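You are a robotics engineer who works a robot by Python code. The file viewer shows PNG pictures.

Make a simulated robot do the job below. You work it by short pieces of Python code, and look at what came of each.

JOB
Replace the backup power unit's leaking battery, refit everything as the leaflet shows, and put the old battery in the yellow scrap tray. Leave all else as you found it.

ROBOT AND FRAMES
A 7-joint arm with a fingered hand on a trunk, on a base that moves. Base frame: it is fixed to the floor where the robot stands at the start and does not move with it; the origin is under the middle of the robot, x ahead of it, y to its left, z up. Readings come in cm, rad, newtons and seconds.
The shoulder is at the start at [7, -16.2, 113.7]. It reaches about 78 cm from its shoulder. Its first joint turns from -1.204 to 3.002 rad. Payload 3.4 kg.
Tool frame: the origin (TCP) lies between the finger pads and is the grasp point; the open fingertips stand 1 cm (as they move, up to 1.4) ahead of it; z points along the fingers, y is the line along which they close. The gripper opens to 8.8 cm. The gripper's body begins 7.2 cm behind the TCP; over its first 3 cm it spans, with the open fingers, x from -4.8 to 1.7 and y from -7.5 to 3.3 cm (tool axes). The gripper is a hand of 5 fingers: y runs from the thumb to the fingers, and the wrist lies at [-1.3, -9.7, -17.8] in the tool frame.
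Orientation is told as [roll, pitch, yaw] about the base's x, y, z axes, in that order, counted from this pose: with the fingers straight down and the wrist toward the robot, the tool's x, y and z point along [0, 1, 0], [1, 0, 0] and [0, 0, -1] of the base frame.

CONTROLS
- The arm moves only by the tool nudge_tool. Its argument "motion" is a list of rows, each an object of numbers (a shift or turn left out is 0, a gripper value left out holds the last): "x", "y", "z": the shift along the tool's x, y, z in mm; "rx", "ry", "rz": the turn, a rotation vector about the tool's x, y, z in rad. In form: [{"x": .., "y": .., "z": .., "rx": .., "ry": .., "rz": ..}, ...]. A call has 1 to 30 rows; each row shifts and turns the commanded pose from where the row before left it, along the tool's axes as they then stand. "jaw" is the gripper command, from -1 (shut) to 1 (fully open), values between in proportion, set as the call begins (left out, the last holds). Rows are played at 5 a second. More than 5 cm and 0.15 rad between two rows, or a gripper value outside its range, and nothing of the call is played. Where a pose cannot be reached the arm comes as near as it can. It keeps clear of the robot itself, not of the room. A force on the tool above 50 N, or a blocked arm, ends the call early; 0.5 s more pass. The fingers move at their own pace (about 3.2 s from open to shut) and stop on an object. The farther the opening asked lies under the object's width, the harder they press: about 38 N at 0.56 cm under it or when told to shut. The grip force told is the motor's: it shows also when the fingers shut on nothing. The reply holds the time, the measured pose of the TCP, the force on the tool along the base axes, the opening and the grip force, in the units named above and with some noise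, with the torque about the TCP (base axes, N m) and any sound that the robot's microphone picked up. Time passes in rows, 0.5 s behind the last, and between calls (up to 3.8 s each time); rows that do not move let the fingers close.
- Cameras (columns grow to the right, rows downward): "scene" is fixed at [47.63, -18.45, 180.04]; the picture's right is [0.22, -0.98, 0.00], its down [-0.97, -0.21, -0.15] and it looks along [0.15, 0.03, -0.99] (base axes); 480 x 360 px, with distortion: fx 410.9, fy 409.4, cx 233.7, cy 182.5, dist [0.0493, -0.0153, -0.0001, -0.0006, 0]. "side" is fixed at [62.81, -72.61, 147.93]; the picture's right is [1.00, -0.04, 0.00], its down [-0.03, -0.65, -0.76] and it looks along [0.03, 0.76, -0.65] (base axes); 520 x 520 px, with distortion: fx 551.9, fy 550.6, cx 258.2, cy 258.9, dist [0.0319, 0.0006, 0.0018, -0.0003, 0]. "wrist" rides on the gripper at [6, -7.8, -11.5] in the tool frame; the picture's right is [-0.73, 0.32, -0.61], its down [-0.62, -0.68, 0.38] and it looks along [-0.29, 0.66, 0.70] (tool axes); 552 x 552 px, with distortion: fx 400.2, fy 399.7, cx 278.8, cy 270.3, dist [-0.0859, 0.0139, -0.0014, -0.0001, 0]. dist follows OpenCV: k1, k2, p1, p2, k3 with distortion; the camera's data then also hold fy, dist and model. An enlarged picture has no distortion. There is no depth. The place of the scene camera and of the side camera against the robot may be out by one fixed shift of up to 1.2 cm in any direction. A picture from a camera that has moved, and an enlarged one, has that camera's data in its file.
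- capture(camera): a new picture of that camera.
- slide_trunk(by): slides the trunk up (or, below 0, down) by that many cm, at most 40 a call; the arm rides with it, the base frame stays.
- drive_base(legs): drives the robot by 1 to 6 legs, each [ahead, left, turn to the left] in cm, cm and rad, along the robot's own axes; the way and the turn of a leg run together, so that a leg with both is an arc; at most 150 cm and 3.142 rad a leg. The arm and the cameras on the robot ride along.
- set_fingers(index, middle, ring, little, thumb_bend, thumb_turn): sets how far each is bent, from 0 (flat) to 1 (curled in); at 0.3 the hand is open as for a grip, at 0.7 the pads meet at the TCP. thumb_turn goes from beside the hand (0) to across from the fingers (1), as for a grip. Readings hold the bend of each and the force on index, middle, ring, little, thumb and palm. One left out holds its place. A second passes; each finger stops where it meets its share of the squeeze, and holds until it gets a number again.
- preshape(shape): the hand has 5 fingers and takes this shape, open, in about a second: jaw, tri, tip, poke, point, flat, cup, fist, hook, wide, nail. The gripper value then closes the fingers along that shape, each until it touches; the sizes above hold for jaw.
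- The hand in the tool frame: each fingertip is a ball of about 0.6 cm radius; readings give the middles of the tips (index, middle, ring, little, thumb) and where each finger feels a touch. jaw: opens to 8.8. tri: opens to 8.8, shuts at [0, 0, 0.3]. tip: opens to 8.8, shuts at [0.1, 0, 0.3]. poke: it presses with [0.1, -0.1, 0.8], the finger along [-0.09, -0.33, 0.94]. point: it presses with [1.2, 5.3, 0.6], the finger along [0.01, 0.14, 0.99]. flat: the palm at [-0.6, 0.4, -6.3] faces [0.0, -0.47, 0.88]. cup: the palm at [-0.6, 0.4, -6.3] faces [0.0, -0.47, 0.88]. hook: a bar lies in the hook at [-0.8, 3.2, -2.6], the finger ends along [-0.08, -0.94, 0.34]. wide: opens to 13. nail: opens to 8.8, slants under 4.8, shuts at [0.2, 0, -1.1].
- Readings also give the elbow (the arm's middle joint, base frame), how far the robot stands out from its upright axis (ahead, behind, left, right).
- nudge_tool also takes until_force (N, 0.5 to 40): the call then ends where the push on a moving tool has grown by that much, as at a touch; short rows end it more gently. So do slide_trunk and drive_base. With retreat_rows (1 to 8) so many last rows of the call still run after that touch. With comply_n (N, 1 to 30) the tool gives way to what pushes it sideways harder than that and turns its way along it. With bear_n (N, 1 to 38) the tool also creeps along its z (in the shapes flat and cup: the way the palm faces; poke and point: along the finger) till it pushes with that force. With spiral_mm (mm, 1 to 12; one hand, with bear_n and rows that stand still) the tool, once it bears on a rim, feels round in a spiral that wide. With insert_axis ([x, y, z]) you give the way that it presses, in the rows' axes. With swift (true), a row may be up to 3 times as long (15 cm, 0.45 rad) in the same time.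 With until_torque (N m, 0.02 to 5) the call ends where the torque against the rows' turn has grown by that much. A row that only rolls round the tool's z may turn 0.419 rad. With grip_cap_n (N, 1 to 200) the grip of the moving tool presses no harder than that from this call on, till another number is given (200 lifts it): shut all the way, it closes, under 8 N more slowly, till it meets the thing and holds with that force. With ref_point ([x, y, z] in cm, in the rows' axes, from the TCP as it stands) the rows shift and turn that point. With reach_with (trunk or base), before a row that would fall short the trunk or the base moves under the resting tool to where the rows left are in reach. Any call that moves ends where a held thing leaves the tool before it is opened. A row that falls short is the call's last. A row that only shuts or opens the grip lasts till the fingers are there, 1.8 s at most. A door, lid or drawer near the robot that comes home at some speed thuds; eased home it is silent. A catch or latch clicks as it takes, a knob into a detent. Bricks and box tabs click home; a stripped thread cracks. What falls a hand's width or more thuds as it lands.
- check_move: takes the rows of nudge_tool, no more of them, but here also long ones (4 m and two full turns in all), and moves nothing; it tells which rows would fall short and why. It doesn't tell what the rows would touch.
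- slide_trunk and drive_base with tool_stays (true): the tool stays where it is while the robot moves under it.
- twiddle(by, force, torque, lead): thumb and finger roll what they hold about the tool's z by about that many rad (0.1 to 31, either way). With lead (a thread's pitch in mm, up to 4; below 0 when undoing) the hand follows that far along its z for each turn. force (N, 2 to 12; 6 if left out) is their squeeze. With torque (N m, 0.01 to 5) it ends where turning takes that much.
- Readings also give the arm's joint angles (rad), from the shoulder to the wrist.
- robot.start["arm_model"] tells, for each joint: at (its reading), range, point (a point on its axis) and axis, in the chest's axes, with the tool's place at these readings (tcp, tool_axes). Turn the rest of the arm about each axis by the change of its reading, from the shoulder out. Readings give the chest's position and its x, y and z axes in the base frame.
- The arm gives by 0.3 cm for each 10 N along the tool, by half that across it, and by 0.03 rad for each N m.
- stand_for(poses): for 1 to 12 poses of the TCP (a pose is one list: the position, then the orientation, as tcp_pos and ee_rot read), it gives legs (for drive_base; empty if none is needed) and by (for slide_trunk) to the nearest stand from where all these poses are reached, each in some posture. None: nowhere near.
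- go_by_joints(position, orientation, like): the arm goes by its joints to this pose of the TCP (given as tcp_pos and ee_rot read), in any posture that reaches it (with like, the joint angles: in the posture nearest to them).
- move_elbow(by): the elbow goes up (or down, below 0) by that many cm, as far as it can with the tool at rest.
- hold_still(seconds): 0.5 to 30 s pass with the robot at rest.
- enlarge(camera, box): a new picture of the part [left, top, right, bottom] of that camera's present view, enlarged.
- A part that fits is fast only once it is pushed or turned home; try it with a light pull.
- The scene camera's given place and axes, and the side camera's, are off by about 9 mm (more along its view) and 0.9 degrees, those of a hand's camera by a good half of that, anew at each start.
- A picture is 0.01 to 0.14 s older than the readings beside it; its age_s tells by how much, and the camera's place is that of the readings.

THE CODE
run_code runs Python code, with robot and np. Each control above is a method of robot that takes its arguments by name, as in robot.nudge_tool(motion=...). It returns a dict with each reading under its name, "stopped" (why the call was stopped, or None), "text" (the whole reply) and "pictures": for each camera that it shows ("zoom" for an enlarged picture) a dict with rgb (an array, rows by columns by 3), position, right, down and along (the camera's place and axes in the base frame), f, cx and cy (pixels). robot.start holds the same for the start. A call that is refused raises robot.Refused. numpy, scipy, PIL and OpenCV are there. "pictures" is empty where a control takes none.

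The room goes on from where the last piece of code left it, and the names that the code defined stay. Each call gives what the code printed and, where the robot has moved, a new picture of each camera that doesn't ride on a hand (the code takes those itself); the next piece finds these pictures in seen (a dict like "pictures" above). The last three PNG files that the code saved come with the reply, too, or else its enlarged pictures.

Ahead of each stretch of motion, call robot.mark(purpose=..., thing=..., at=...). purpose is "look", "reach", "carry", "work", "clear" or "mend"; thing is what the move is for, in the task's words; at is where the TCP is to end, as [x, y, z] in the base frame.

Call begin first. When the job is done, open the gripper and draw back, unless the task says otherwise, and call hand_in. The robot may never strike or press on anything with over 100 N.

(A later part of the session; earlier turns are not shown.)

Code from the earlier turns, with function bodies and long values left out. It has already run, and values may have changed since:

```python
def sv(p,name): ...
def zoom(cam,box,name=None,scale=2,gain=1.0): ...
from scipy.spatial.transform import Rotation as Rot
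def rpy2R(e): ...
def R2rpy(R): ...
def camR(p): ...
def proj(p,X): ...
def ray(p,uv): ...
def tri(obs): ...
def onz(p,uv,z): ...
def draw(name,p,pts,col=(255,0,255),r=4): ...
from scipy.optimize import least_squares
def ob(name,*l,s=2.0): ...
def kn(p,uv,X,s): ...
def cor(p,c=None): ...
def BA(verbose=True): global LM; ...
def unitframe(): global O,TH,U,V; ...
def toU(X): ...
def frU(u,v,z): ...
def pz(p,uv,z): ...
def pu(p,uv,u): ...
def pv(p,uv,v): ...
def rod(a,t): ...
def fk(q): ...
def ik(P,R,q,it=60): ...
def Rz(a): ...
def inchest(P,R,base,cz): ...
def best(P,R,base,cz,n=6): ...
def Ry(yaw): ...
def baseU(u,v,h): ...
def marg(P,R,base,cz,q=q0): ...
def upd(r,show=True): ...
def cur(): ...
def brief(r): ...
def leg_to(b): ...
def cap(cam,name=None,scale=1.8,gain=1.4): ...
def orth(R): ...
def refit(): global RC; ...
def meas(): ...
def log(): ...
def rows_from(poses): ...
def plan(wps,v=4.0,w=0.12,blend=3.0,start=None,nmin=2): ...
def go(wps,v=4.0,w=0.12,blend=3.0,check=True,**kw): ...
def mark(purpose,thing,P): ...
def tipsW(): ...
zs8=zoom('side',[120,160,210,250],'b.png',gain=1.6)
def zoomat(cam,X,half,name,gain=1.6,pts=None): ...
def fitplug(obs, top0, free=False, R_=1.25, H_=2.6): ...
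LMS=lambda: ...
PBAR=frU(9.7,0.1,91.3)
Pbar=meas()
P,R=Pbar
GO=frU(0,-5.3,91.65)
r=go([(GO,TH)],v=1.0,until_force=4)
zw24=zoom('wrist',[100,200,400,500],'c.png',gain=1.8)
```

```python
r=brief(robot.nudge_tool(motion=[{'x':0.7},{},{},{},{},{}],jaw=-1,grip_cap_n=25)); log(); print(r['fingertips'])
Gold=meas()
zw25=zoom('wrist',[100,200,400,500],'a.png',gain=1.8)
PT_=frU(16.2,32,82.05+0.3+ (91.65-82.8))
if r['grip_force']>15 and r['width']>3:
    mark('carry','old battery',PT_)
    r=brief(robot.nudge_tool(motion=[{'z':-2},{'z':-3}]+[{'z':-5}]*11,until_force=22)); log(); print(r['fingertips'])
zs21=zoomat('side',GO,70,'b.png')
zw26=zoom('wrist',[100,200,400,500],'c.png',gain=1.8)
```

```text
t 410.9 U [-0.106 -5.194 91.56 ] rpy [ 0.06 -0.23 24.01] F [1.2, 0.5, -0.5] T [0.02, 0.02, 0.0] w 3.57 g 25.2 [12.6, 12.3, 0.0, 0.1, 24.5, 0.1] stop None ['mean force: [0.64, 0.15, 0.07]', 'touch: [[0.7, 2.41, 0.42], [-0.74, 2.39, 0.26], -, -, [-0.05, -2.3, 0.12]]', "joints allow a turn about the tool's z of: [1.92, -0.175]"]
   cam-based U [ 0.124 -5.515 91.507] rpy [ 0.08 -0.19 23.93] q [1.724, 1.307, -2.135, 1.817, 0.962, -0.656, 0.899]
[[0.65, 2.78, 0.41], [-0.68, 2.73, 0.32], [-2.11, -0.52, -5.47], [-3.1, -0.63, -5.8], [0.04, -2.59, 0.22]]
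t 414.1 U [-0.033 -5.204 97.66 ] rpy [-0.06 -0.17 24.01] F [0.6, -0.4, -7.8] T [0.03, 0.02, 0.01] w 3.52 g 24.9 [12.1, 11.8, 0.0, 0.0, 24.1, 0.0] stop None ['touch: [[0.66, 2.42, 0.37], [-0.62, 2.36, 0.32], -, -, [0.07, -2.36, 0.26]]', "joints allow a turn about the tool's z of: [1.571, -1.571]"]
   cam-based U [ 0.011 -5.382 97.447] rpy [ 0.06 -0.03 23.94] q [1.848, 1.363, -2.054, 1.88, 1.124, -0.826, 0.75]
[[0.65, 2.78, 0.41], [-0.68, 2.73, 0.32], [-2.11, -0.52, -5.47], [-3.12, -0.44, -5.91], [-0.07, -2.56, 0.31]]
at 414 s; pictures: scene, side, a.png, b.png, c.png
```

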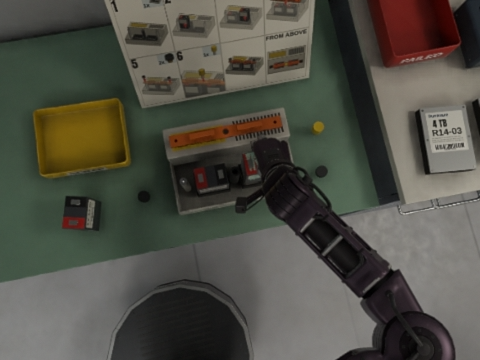

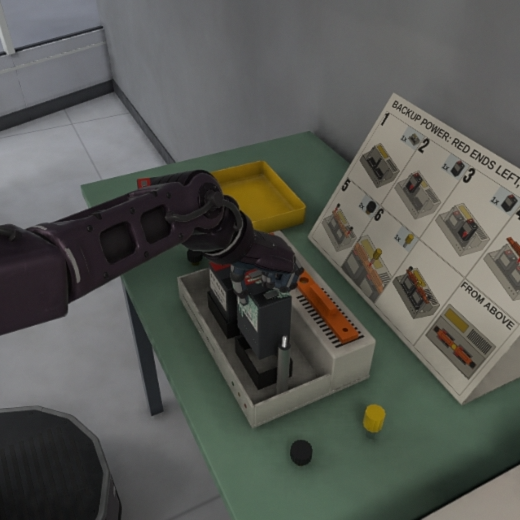

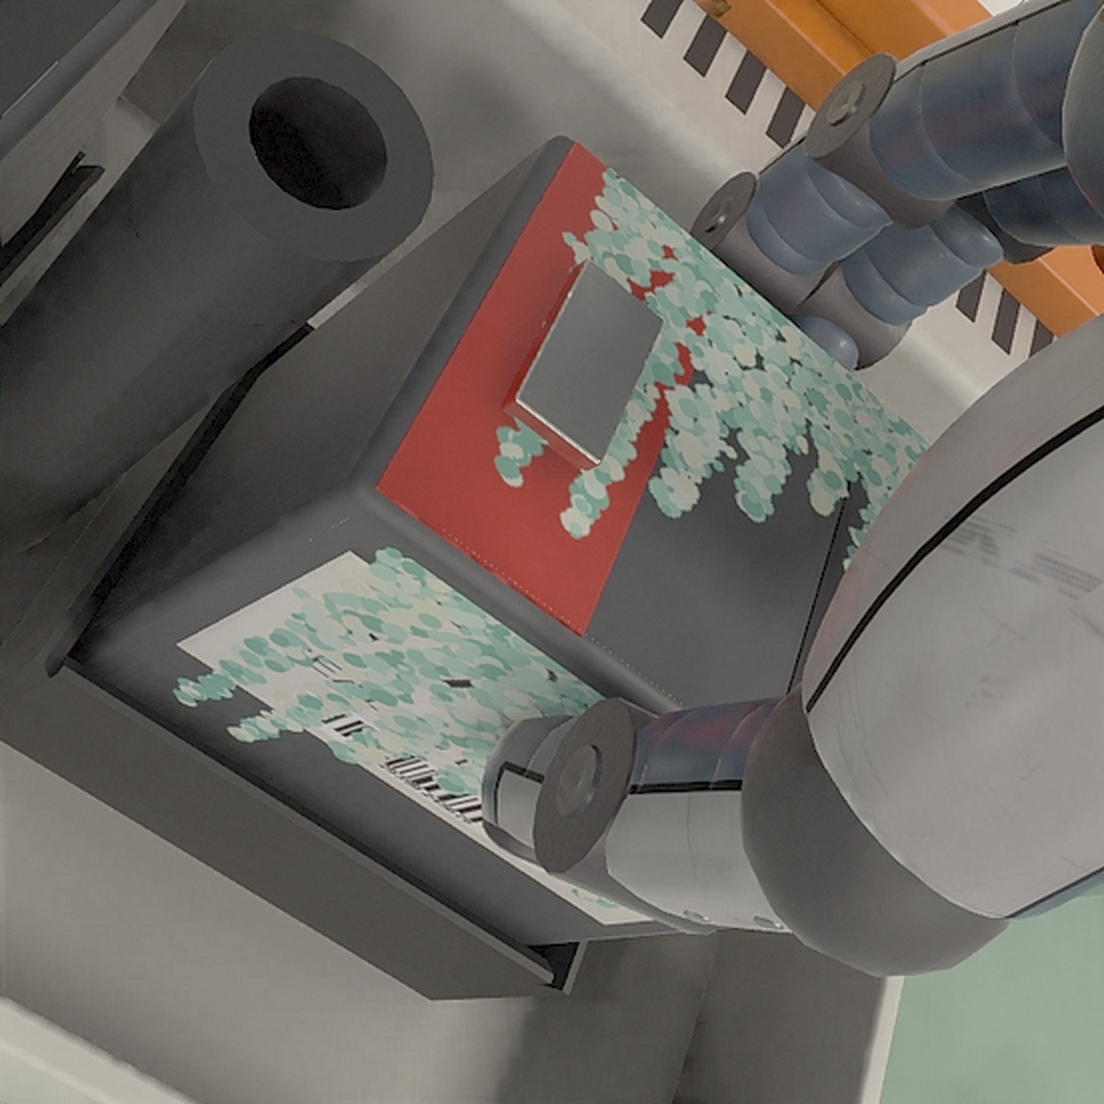

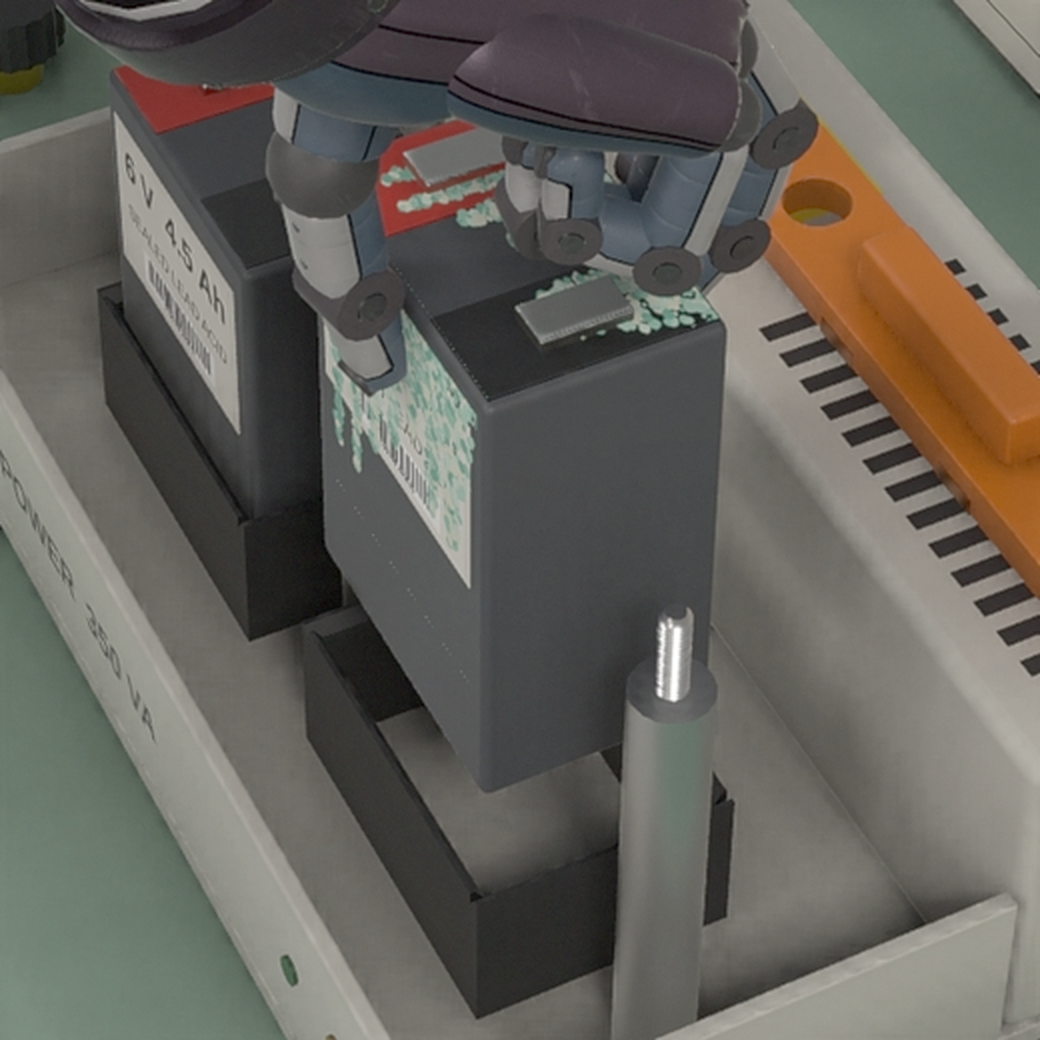

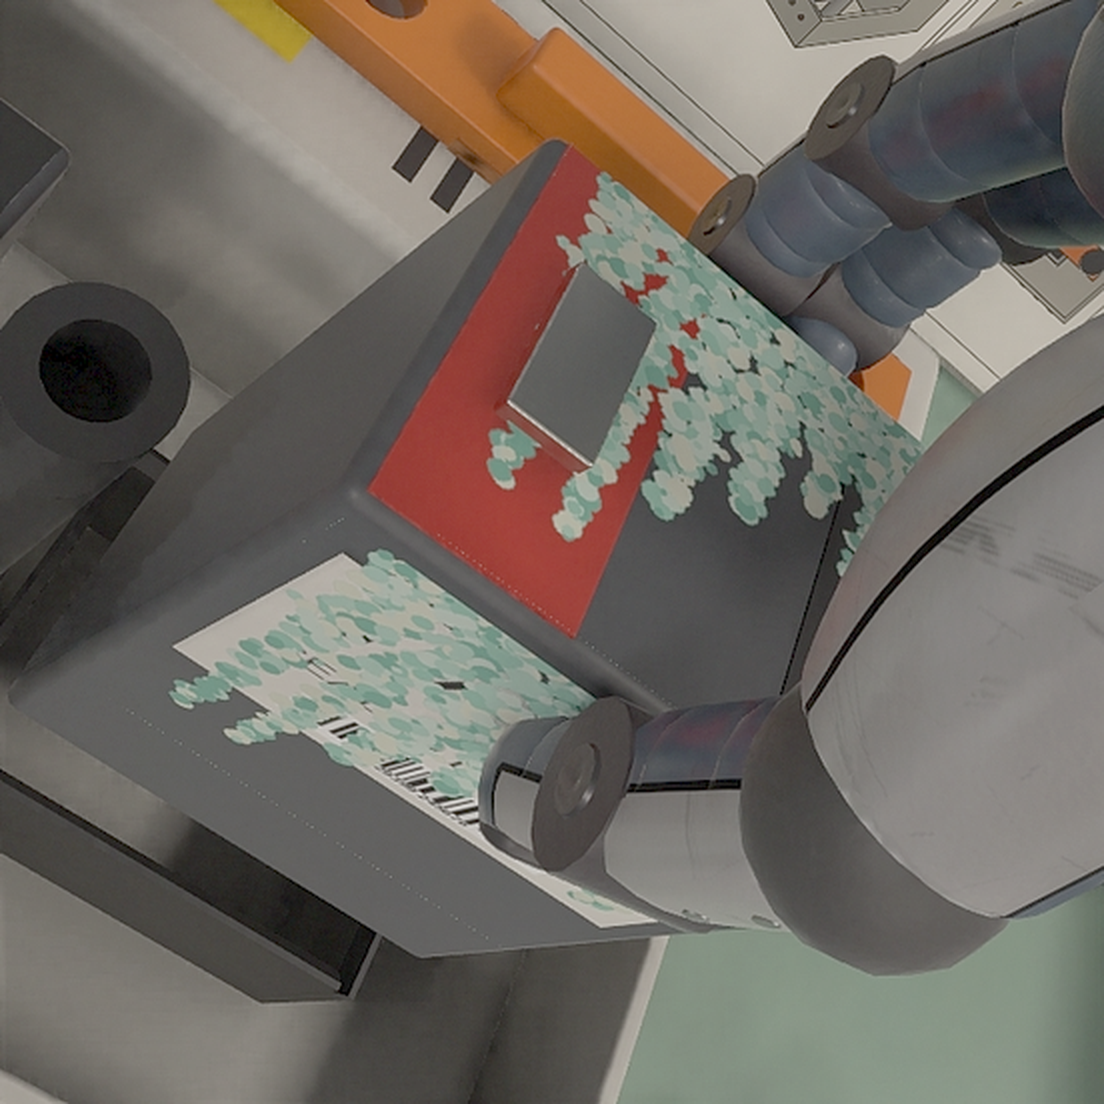

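```python
P,R=meas(); Hold=(P,R)
YT=np.radians(65)
PT_=frU(16,32.5,82.05+0.25+8.75)
rows=plan([(np.r_[P[:2],107.5],TH),(np.r_[PT_[:2],106.5],YT),(PT_+[0,0,1.2],YT)],v=3.5,blend=3); print(len(rows),robot.check_move(motion=rows)['text'])
r=go([(np.r_[P[:2],107.5],TH),(frU(9.5,17.2,107),TH+0.45),(np.r_[PT_[:2],101],YT),(PT_+[0,0,1.2],YT)],v=3.5,blend=3.5)
if r['stopped'] is None:
    r=brief(robot.nudge_tool(motion=[{'z':3},{'z':3},{'z':2}]+[{'z':1.2}]*9,until_force=7)); log()
zs22=zoomat('side',PT_-[0,0,4],70,'b.png')
zc9=zoomat('scene',frU(0,-5.3,86),40,'a.png',gain=2.0)
zs23=zoomat('side',frU(0,-5.3,87),50,'c.png',gain=2.0)
```

```text
21 every row is in reach
fingertips at the last pose, as now bent (base frame): [[65.0, 22.0, 92.1], [66.3, 21.5, 92.2], [66.2, 17.9, 97.9], [67.1, 17.5, 98.4], [63.4, 16.9, 92.2]]
t 419.1 U [15.615 32.603 92.41 ] rpy [ 0.17  0.34 65.32] F [0.8, 0.0, -7.8] T [-0.03, -0.02, 0.02] w 3.4 g 24.7 [12.5, 11.5, 0.1, 0.0, 24.0, 0.0] stop None ['touch: [[0.81, 2.37, 0.45], [-0.69, 2.4, 0.27], -, -, [0.1, -2.27, 0.31]]', "joints allow a turn about the tool's z of: [1.396, -0.175]"]
   cam-based U [15.894 32.544 92.273] rpy [ 0.08  0.28 65.34] q [1.463, 0.166, -1.77, 0.82, 1.669, -0.7, -0.044]
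t 421.9 U [15.647 32.796 91.27 ] rpy [ 0.17  0.34 65.32] F [0.0, -1.0, -4.6] T [0.07, -0.04, 0.02] w 3.41 g 25.0 [12.2, 12.0, 0.0, 0.1, 24.7, 0.0] stop stopped in row 12: the force on the tool changed by as much as was asked; the commanded pose now lies on the row's line, as far along as the tool got ['touch: [[0.83, 2.38, 0.37], [-0.7, 2.38, 0.3], -, -, [0.05, -2.27, 0.18]]', "joints allow a turn about the tool's z of: [0.0, -0.175]", "stopped in row 12: the force on the tool changed by as much as was asked; the commanded pose now lies on the row's line, as far along as the tool got"]
   cam-based U [15.74  32.598 91.15 ] rpy [ 0.08  0.31 65.35] q [1.443, 0.143, -1.787, 0.777, 1.698, -0.675, -0.075]
at 422 s; pictures: scene, side, b.png, a.png, c.png
```

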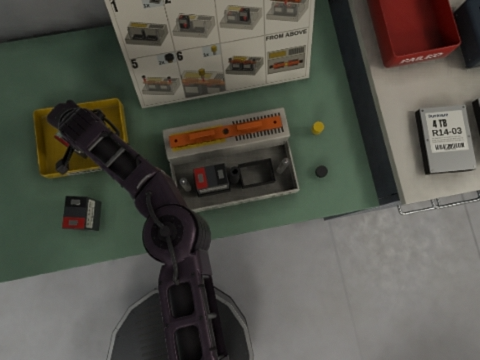

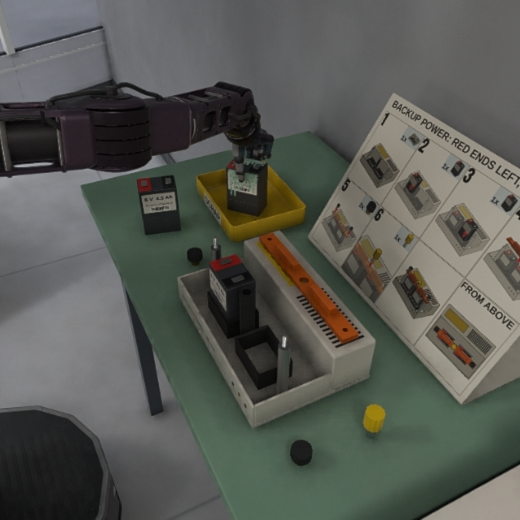

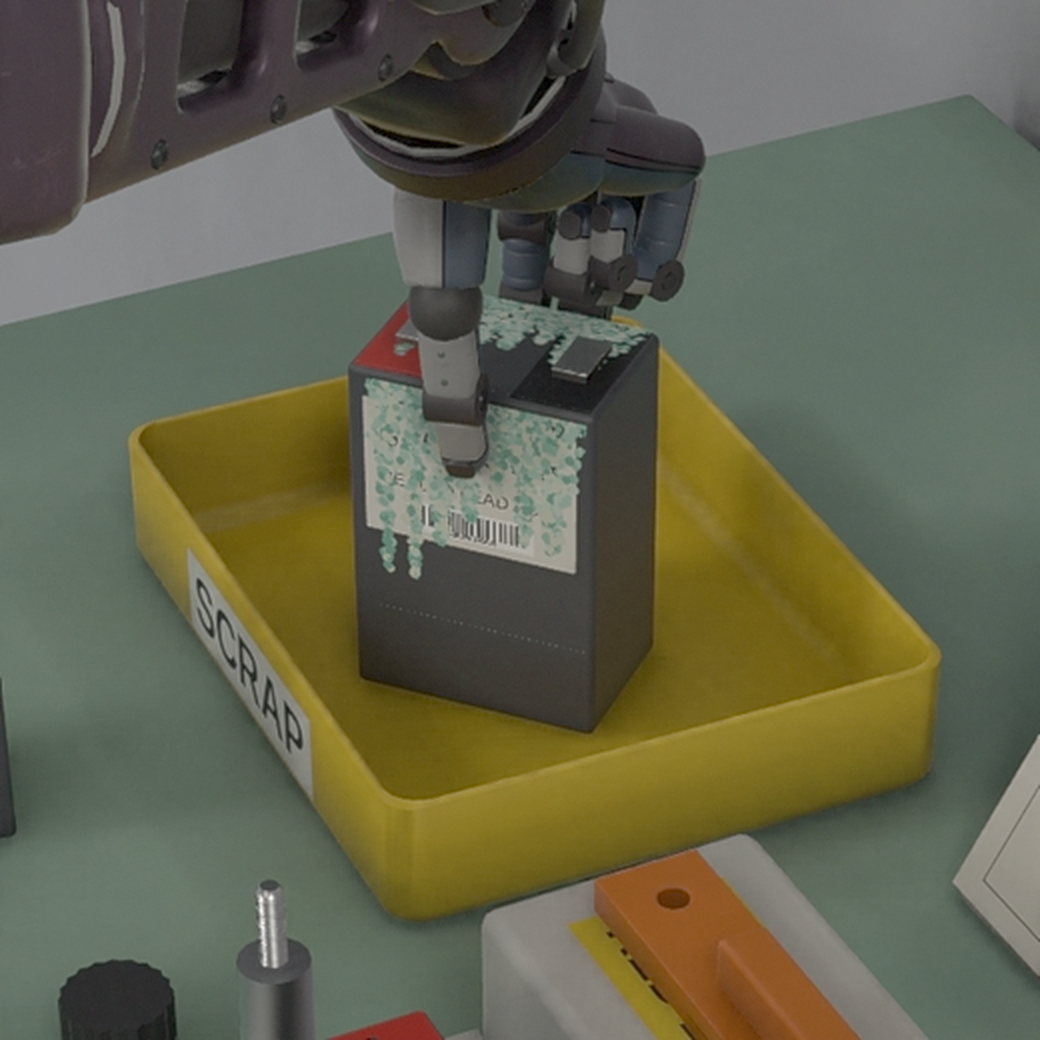

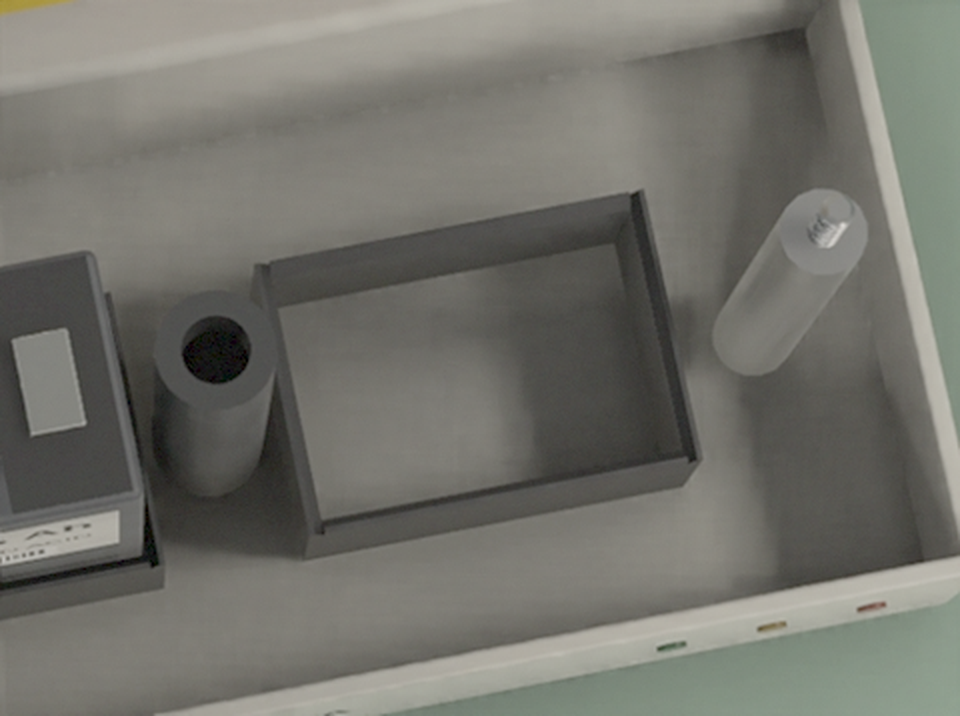

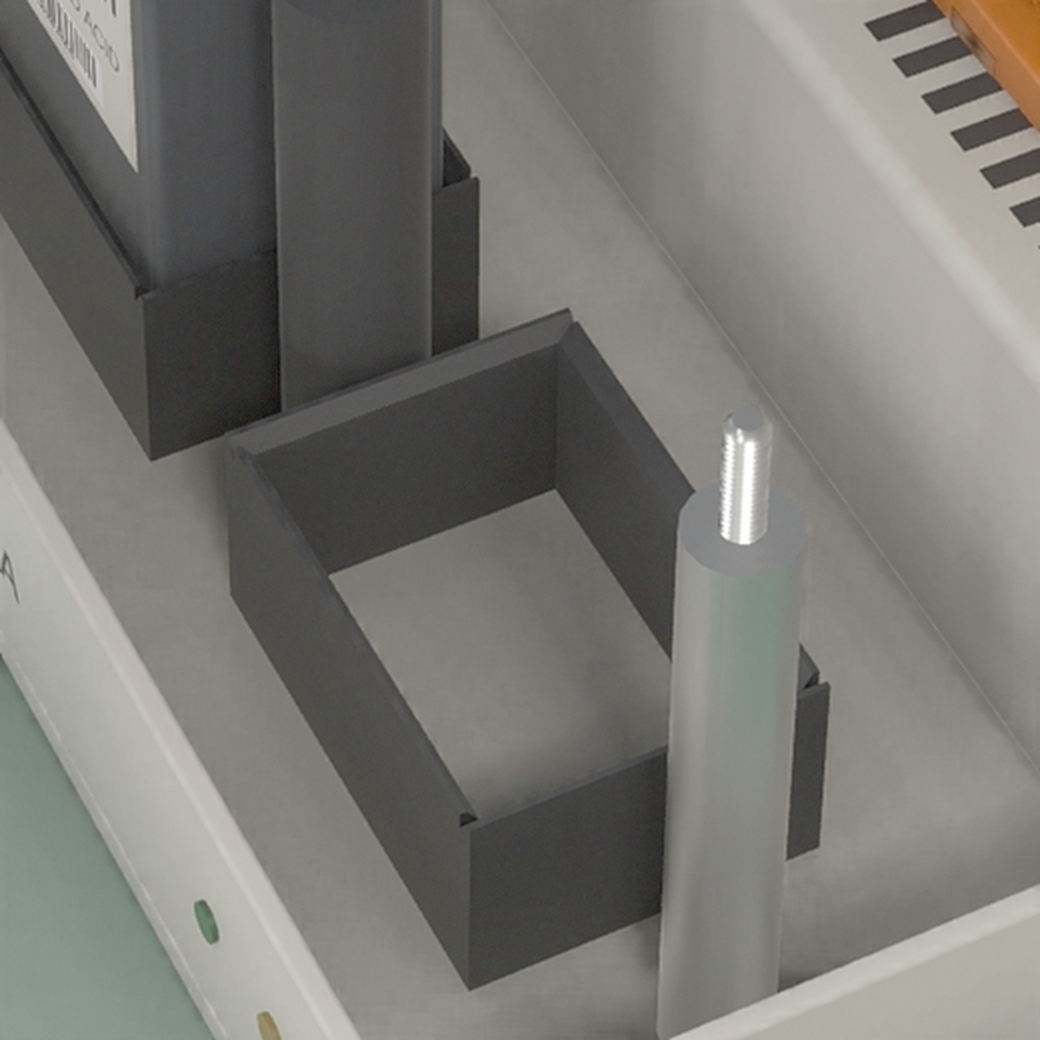

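```python
P,R=meas()
mark('clear','old battery',P+[0,0,6])
r=brief(robot.nudge_tool(motion=[{'z':0.7},{},{},{},{}],jaw=0.6)); log()
a=onz(cor(zs8),(220,366),92.0); b=onz(cor(zs8),(640,316),92.0); c=onz(cor(zs8),(204,218),92.0)
print(toU(a),toU(b),toU(c),np.linalg.norm(a-b),np.linalg.norm(a-c))
NB=(b+c)/2; YN=np.arctan2(*(b-a)[[1,0]])+np.pi/2; print(toU(NB),np.degrees(YN))
GN=np.r_[NB[:2],92.0-1.2]
if r['grip_force']<1:
    mark('reach','new battery',GN)
    r=go([(P+[0,0,6.5],None),(np.r_[GN[:2],97.6],YN),(GN+[0,0,3.8],YN)],blend=2.5,v=3,w=0.11)
zw27=zoom('wrist',[100,200,400,500],'c.png',gain=1.8); draw('c.png',cor(zw27),[a,b,c])
zs24=zoomat('side',GN,50,'b.png',pts=tipsW())
```

```text
t 424.4 U [15.696 32.807 90.96 ] rpy [ 0.17  0.34 65.2 ] F [0.2, 0.0, -0.7] T [-0.01, 0.0, 0.01] w 7.06 g 0.0 [0.0, 0.0, 0.0, 0.1, 0.1, 0.0] stop None ['mean force: [-0.04, -0.11, 0.17]', "joints allow a turn about the tool's z of: [0.0, 0.0]"]
   cam-based U [15.736 32.588 91.005] rpy [ 0.2   0.32 65.3 ] q [1.438, 0.141, -1.785, 0.77, 1.698, -0.675, -0.079]
[-5.68  33.362 92.   ] [ 0.723 31.788 92.   ] [-4.615 37.686 92.   ] 6.59278947636598 4.452620689181092
[-1.946 34.737 92.   ] 100.32814658939972
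t 427.2 U [-1.952 34.973 94.74 ] rpy [-0.29 -0.4  99.98] F [-0.6, 0.5, 0.8] T [0.01, -0.02, -0.03] w 7.06 g 0.1 [0.1, 0.0, 0.0, 0.1, 0.0, 0.0] stop None ["joints allow a turn about the tool's z of: [2.793, -1.222]"]
   cam-based U [-1.869 34.802 94.504] rpy [-0.31 -0.3  99.93] q [1.557, 0.471, -1.806, 1.684, 1.592, -0.682, -0.11]
at 427 s; pictures: scene, side, c.png, b.png
```

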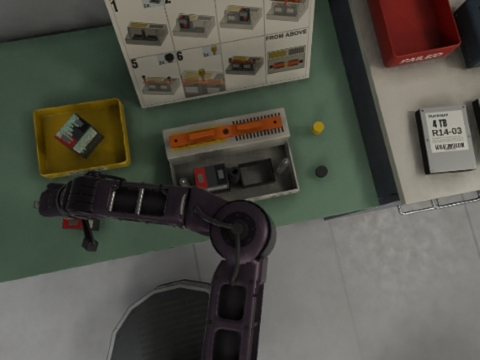

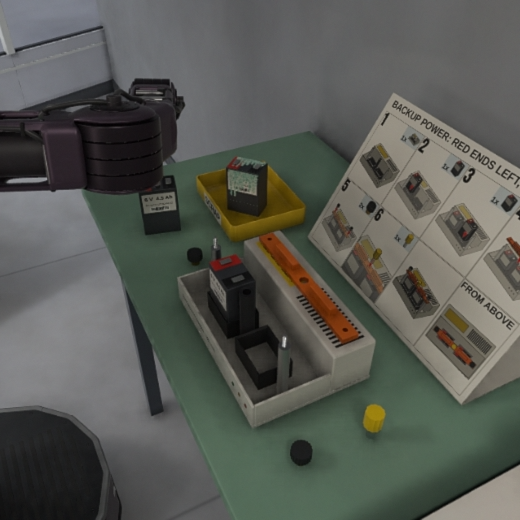

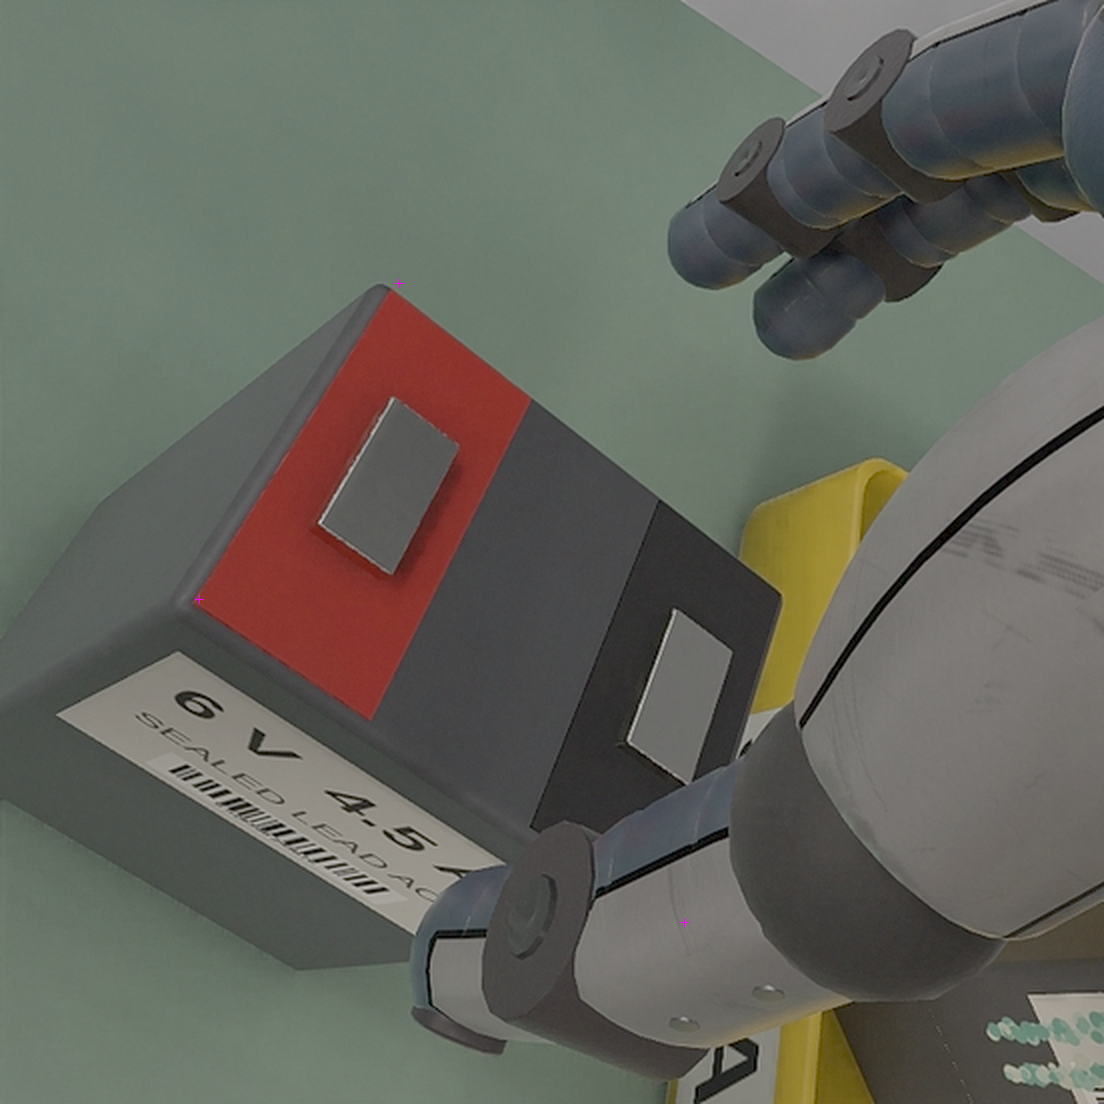

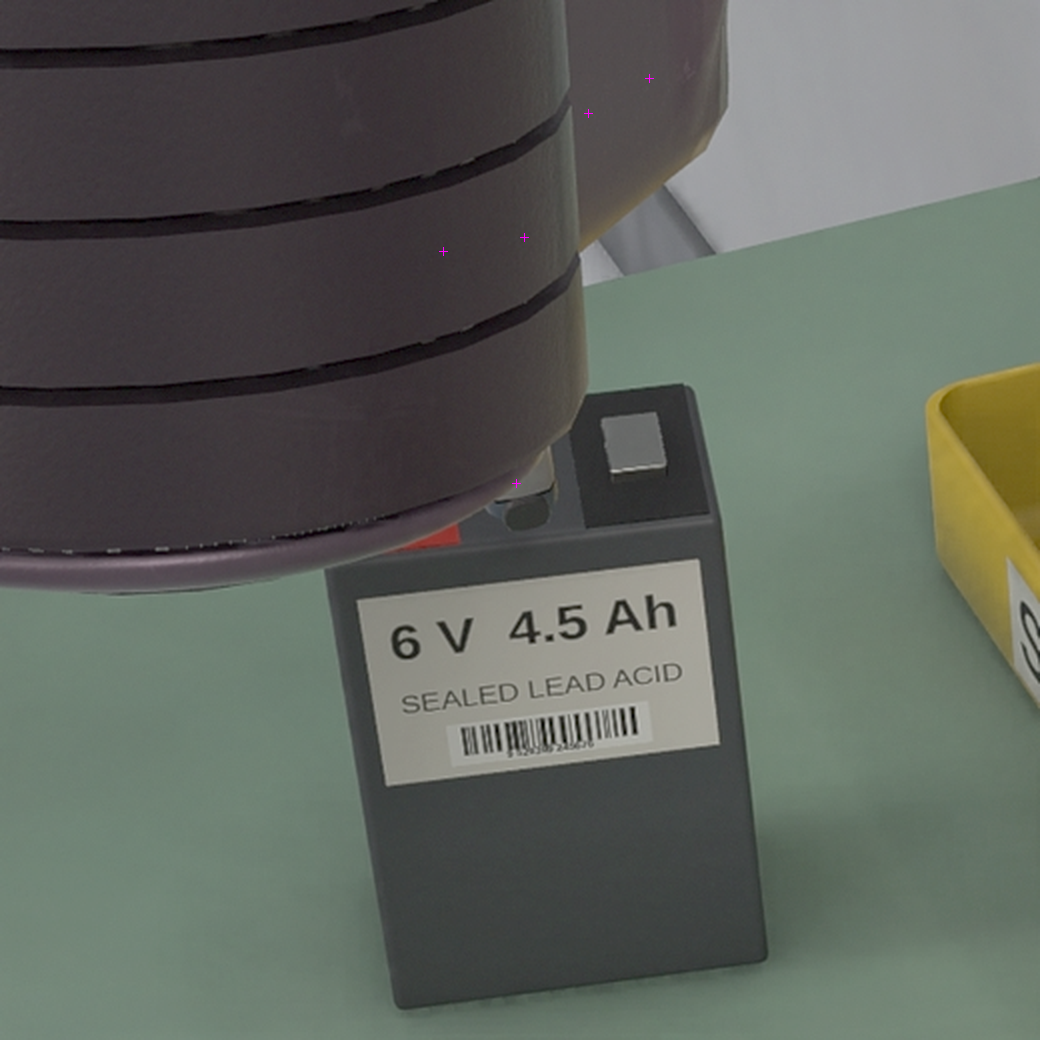

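```python
Rb=Ry(YN)
for nm,uv in (('TL',(247,411)),('TR',(627,367)),('BR',(650,573)),('BL',(279,619))):
    o,d=ray(cor(zs8),uv); ob_=Rb.T@(o-NB); db=Rb.T@d; print(nm,ob_+db*(-2.35-ob_[1])/db[1])
BM={'rNL':(3.3,-2.2,0),'rFL':(3.3,2.2,0),'rFR':(1.1,2.2,0),'rNR':(1.1,-2.2,0),'kFL':(-1.1,2.2,0),'kNL':(-1.1,-2.2,0),'kNR':(-3.3,-2.2,0),'kFR':(-3.3,2.2,0)}
def fitpose(model,obs,P0,R_0,slack=0.06):
    cs=[cor(p) for p,_,_ in obs]
    def res(x):
        Rr=Rot.from_rotvec(x[3:6]).as_matrix()@R_0
        return np.r_[np.concatenate([proj(c,x[:3]+Rr@np.array(model[n])+(x[6:9] if p['cam']=='wrist' else 0))[0]-uv for c,(p,n,uv) in zip(cs,obs)]),x[6:9]/slack]
    s=least_squares(res,np.r_[P0,0,0,0,0,0,0],loss='soft_l1',f_scale=2); print('fit rms',np.sqrt((s.fun[:-3]**2).mean()).round(2),'wrist offs',s.x[6:])
    return s.x[:3],Rot.from_rotvec(s.x[3:6]).as_matrix()@R_0
Pb,Rb2=fitpose(BM,[(zw27,n,uv) for n,uv in (('rNL',(195,604)),('rFL',(388,290)),('rFR',(531,403)),('rNR',(370,720)),('kFL',(659,503)),('kNL',(532,827)))],NB,Rb)
print(toU(Pb),np.degrees(R2rpy(Rb2)))
GN=np.r_[Pb[:2],Pb[2]-1.25] if np.linalg.norm(Pb-NB)<0.3 else GN
r=go([(GN,YN)],v=1.2,until_force=4)
if r['stopped'] is None:
    r=brief(robot.nudge_tool(motion=[{}],jaw=-1,grip_cap_n=25)); log(); print(r['fingertips'])
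zw28=zoom('wrist',[100,200,400,500],'c.png',gain=1.8)
```

```text
TL [ 2.994 -2.35   0.808]
TR [-2.995 -2.35   0.84 ]
BR [-2.983 -2.35   4.838]
BL [ 3.02  -2.35   4.824]
fit rms 1.23 wrist offs [-0. -0.  0.]
[-1.969 34.673 91.914] [ -0.011   0.926 100.327]
t 429.2 U [-2.009 34.747 90.78 ] rpy [ -0.17   0.06 100.55] F [0.6, -0.7, 0.2] T [0.0, -0.01, 0.0] w 7.06 g 0.1 [0.0, 0.0, 0.0, 0.0, 0.1, 0.0] stop None ["joints allow a turn about the tool's z of: [0.0, -1.222]"]
   cam-based U [-1.95  34.669 90.629] rpy [ -0.27   0.07 100.55] q [1.478, 0.459, -1.826, 1.637, 1.552, -0.642, -0.148]
t 431.3 U [-2.051 34.777 90.78 ] rpy [ -0.17   0.06 100.55] F [-0.9, -0.8, 0.7] T [-0.03, 0.02, 0.05] w 3.75 g 24.6 [11.6, 12.0, 0.0, 0.1, 23.8, 0.0] stop None ['mean force: [-0.24, 0.24, 0.08]', 'touch: [[0.72, 2.59, 0.31], [-0.83, 2.58, 0.36], -, -, [-0.08, -2.1, 0.23]]', "joints allow a turn about the tool's z of: [0.0, -1.222]"]
   cam-based U [-1.992 34.704 90.624] rpy [ -0.29   0.12 100.6 ] q [1.478, 0.457, -1.826, 1.637, 1.55, -0.642, -0.148]
[[0.64, 2.95, 0.33], [-0.89, 2.88, 0.28], [-2.09, -0.59, -5.13], [-3.0, -0.74, -5.65], [0.02, -2.45, 0.21]]
at 431 s; pictures: scene, side, c.png
```

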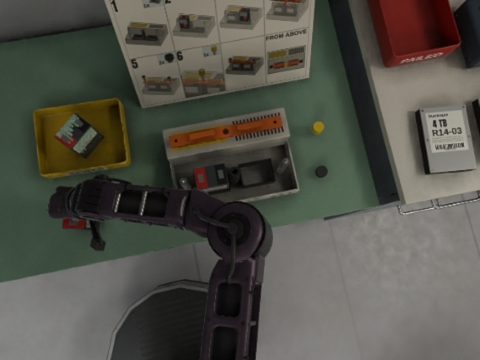

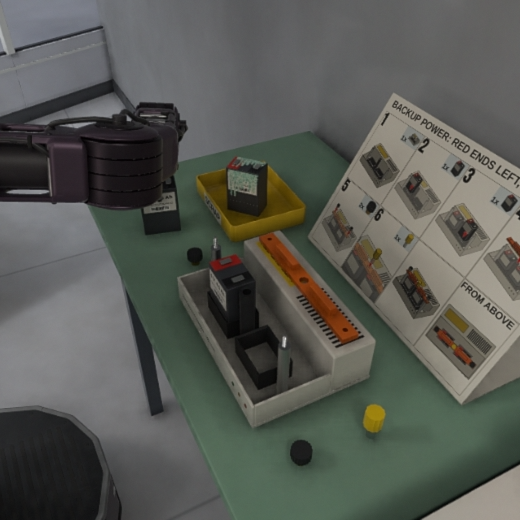

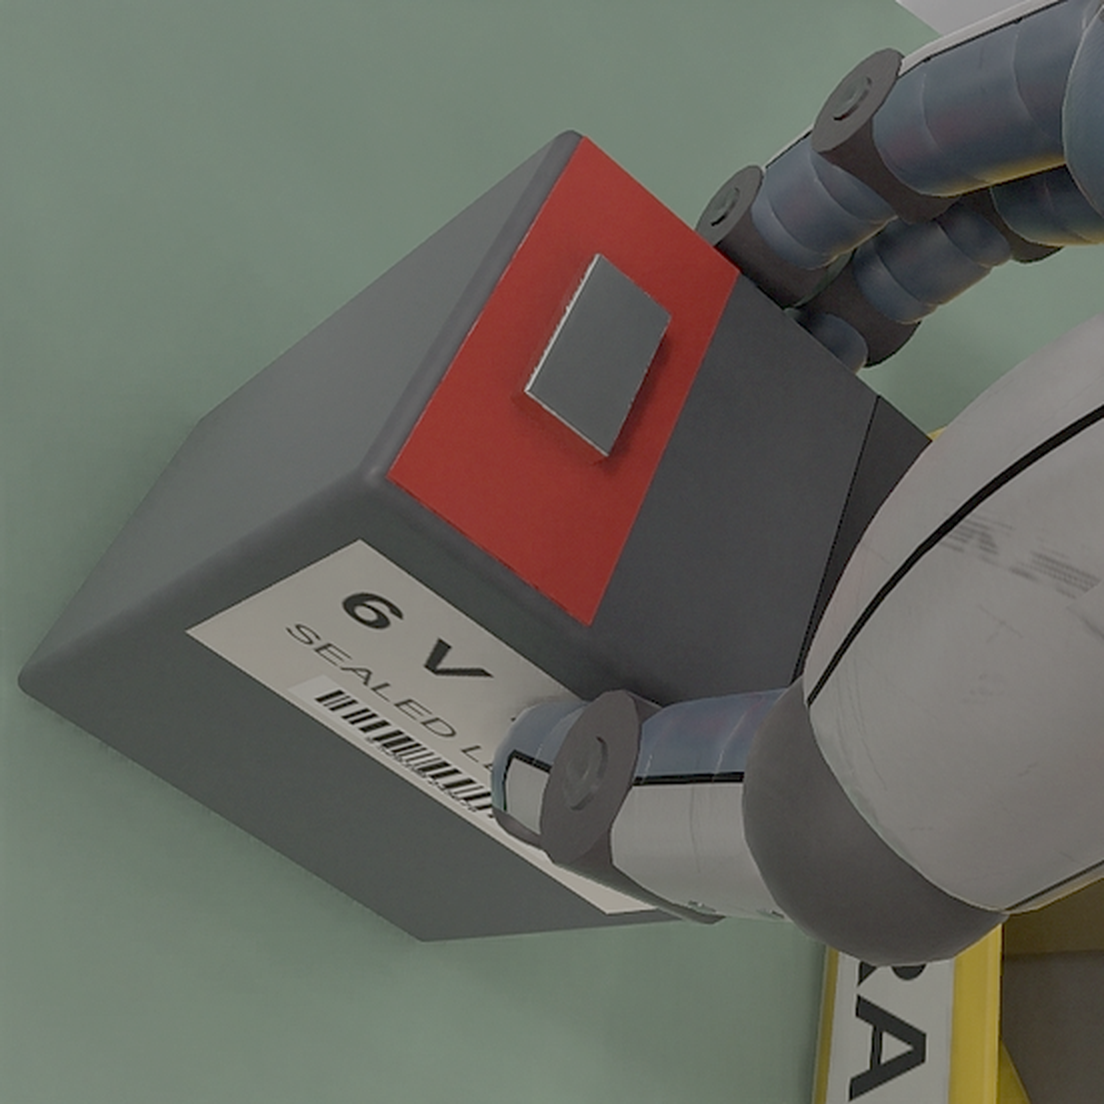

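```python
P,R=meas()
mark('carry','new battery',frU(0,-5.3,91.45))
r=go([(np.r_[P[:2],103],YN),(frU(-1.2,21,107.3),YN-0.55),(frU(-0.1,-5.45,107.3),TH),(frU(-0.1,-5.45,102.6),TH)],v=3.3,blend=3.5,w=0.11)
P,R=meas()
zs25=zoomat('side',P-[0,0,6],70,'b.png',gain=1.9)
zw29=zoom('wrist',[100,200,400,500],'c.png',gain=1.8)
```

```text
t 436.4 U [ -0.02   -5.418 102.55 ] rpy [ 0.23  0.29 24.47] F [-0.1, 0.2, -7.4] T [-0.01, -0.01, 0.0] w 3.6 g 25.0 [11.3, 11.8, 0.1, 0.0, 23.2, 0.0] stop None ['touch: [[0.72, 2.51, 0.36], [-0.62, 2.47, 0.32], -, -, [0.0, -2.18, 0.3]]', "joints allow a turn about the tool's z of: [1.222, -1.396]"]
   cam-based U [  0.043  -5.446 102.469] rpy [ 0.12  0.36 24.46] q [1.866, 1.384, -1.895, 1.876, 1.253, -0.974, 0.628]
at 436 s; pictures: scene, side, b.png, c.png
```

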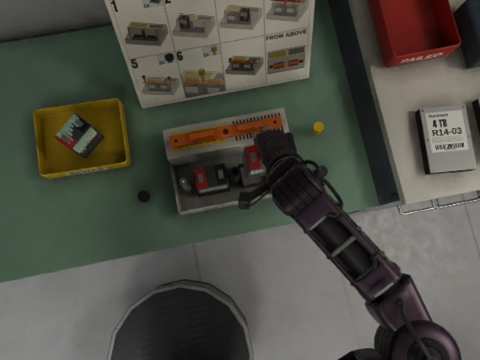

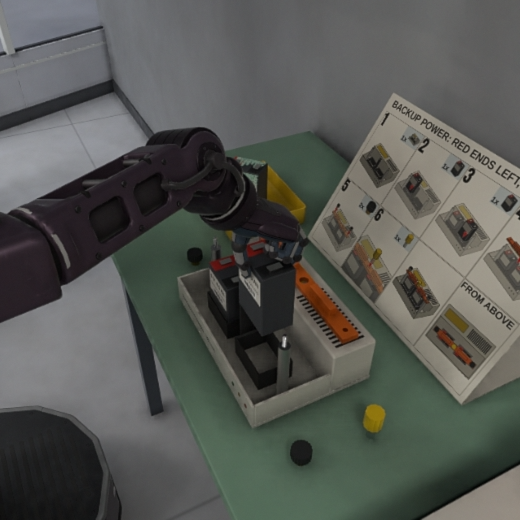

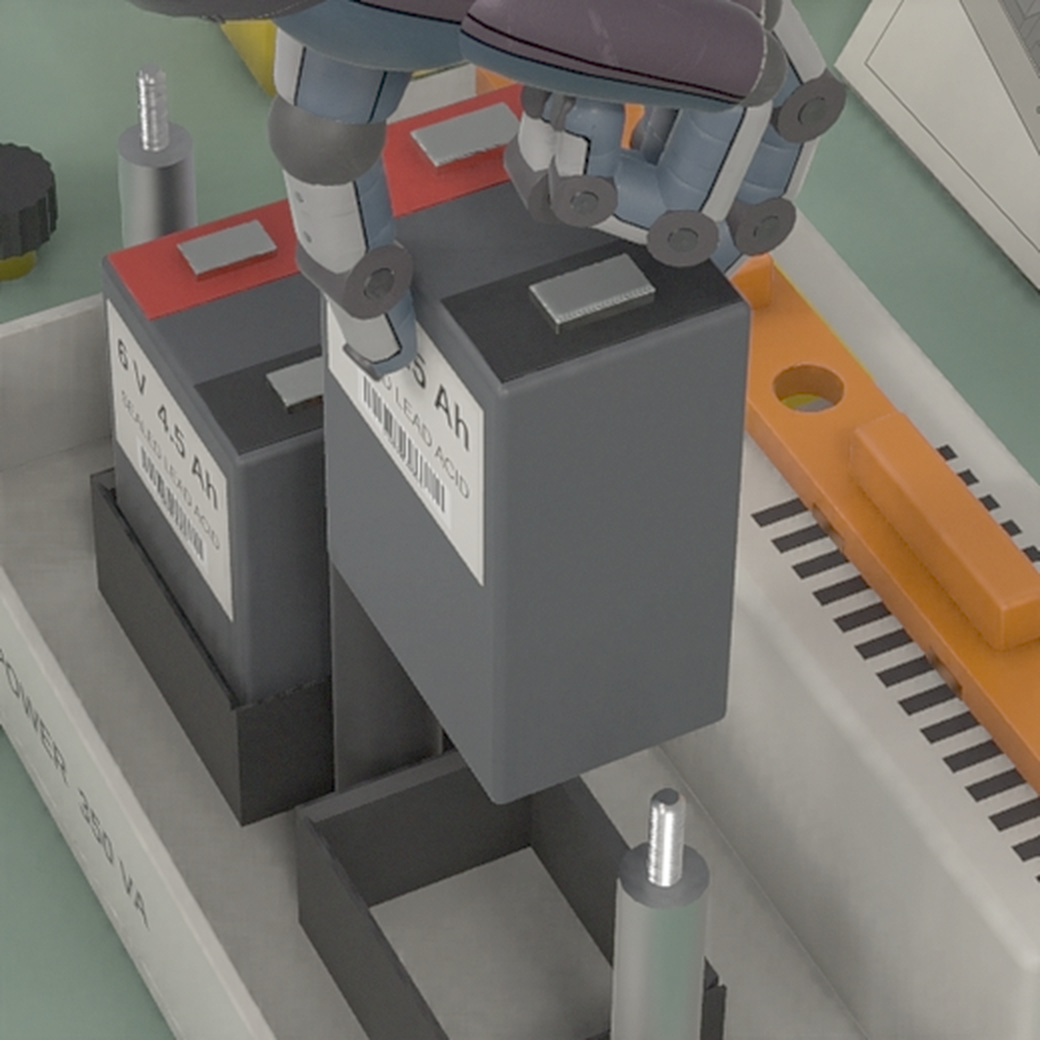

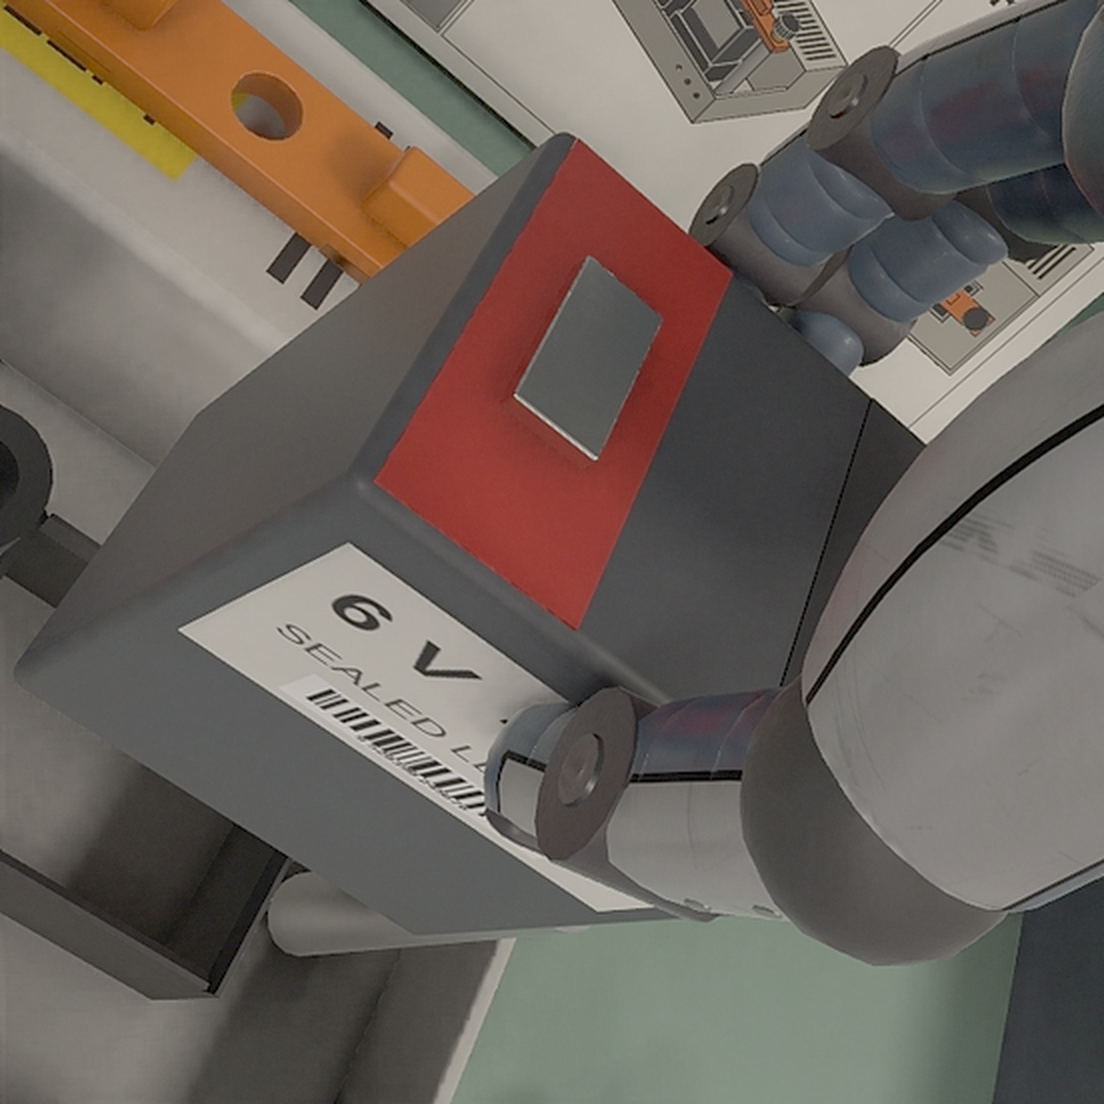

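```python
BM.update({'lTL':(3,-2.36,0.82),'lTR':(-3,-2.36,0.82),'lBR':(-3,-2.36,4.83),'lBL':(3,-2.36,4.83),'bNR':(-3.43,-2.28,9.97),'bFR':(-3.43,2.3,9.95)})
ow=[(zw29,n,uv) for n,uv in (('rNL',(374,482)),('rFL',(579,139)),('rFR',(733,273)),('rNR',(578,629)),('kFL',(871,399)),('lTL',(349,542)),('lBL',(177,630)),('lBR',(598,911)))]
os_=[(zs25,n,uv) for n,uv in (('kNL',(441,301)),('kNR',(503,383)),('kFR',(743,300)),('rNR',(393,218)),('lTR',(483,410)),('lBR',(482,586)),('bNR',(497,804)),('bFR',(725,719)))]
Pb,Rb=fitpose(BM,ow+os_,P+[0,0,1.3],R,slack=0.15)
print('top',toU(Pb),np.degrees(R2rpy(Rb)),'bottom',toU(Pb+Rb@[0,0,10]),'in tool',R.T@(Pb-P),np.degrees(Rot.from_matrix(R.T@Rb).as_rotvec()))
hc=[tri([(cor(zc9),a),(cor(zs23),b)]) for a,b in (((305,559),(230,594)),((685,484),(471,990)))]
print([(toU(x),e) for x,e in hc],pz(zs23,(820,847),hc[1][0][2]),pz(zs23,(556,489),hc[1][0][2]),pz(zc9,(614,243),hc[1][0][2]))
zc10=zoomat('scene',Pb-[0,0,6],40,'a.png',gain=2.0,pts=[Pb+Rb@np.array(v) for v in BM.values()])
```

```text
fit rms 2.17 wrist offs [-0.148  0.034  0.217]
top [  0.202  -5.45  103.423] [ 0.718 -0.108 24.338] bottom [ 0.221 -5.324 93.424] in tool [-0.002  0.153 -0.955] [-0.465  0.599  0.117]
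[(array([-2.766, -1.425, 82.907]), [0.01, 0.01]), (array([-2.749, -9.186, 82.928]), [0.0, 0.0])] [ 2.65  -9.195 82.928] [ 2.347 -1.762 82.928] [ 2.332 -8.811 82.928]
at 436 s; pictures: a.png
```

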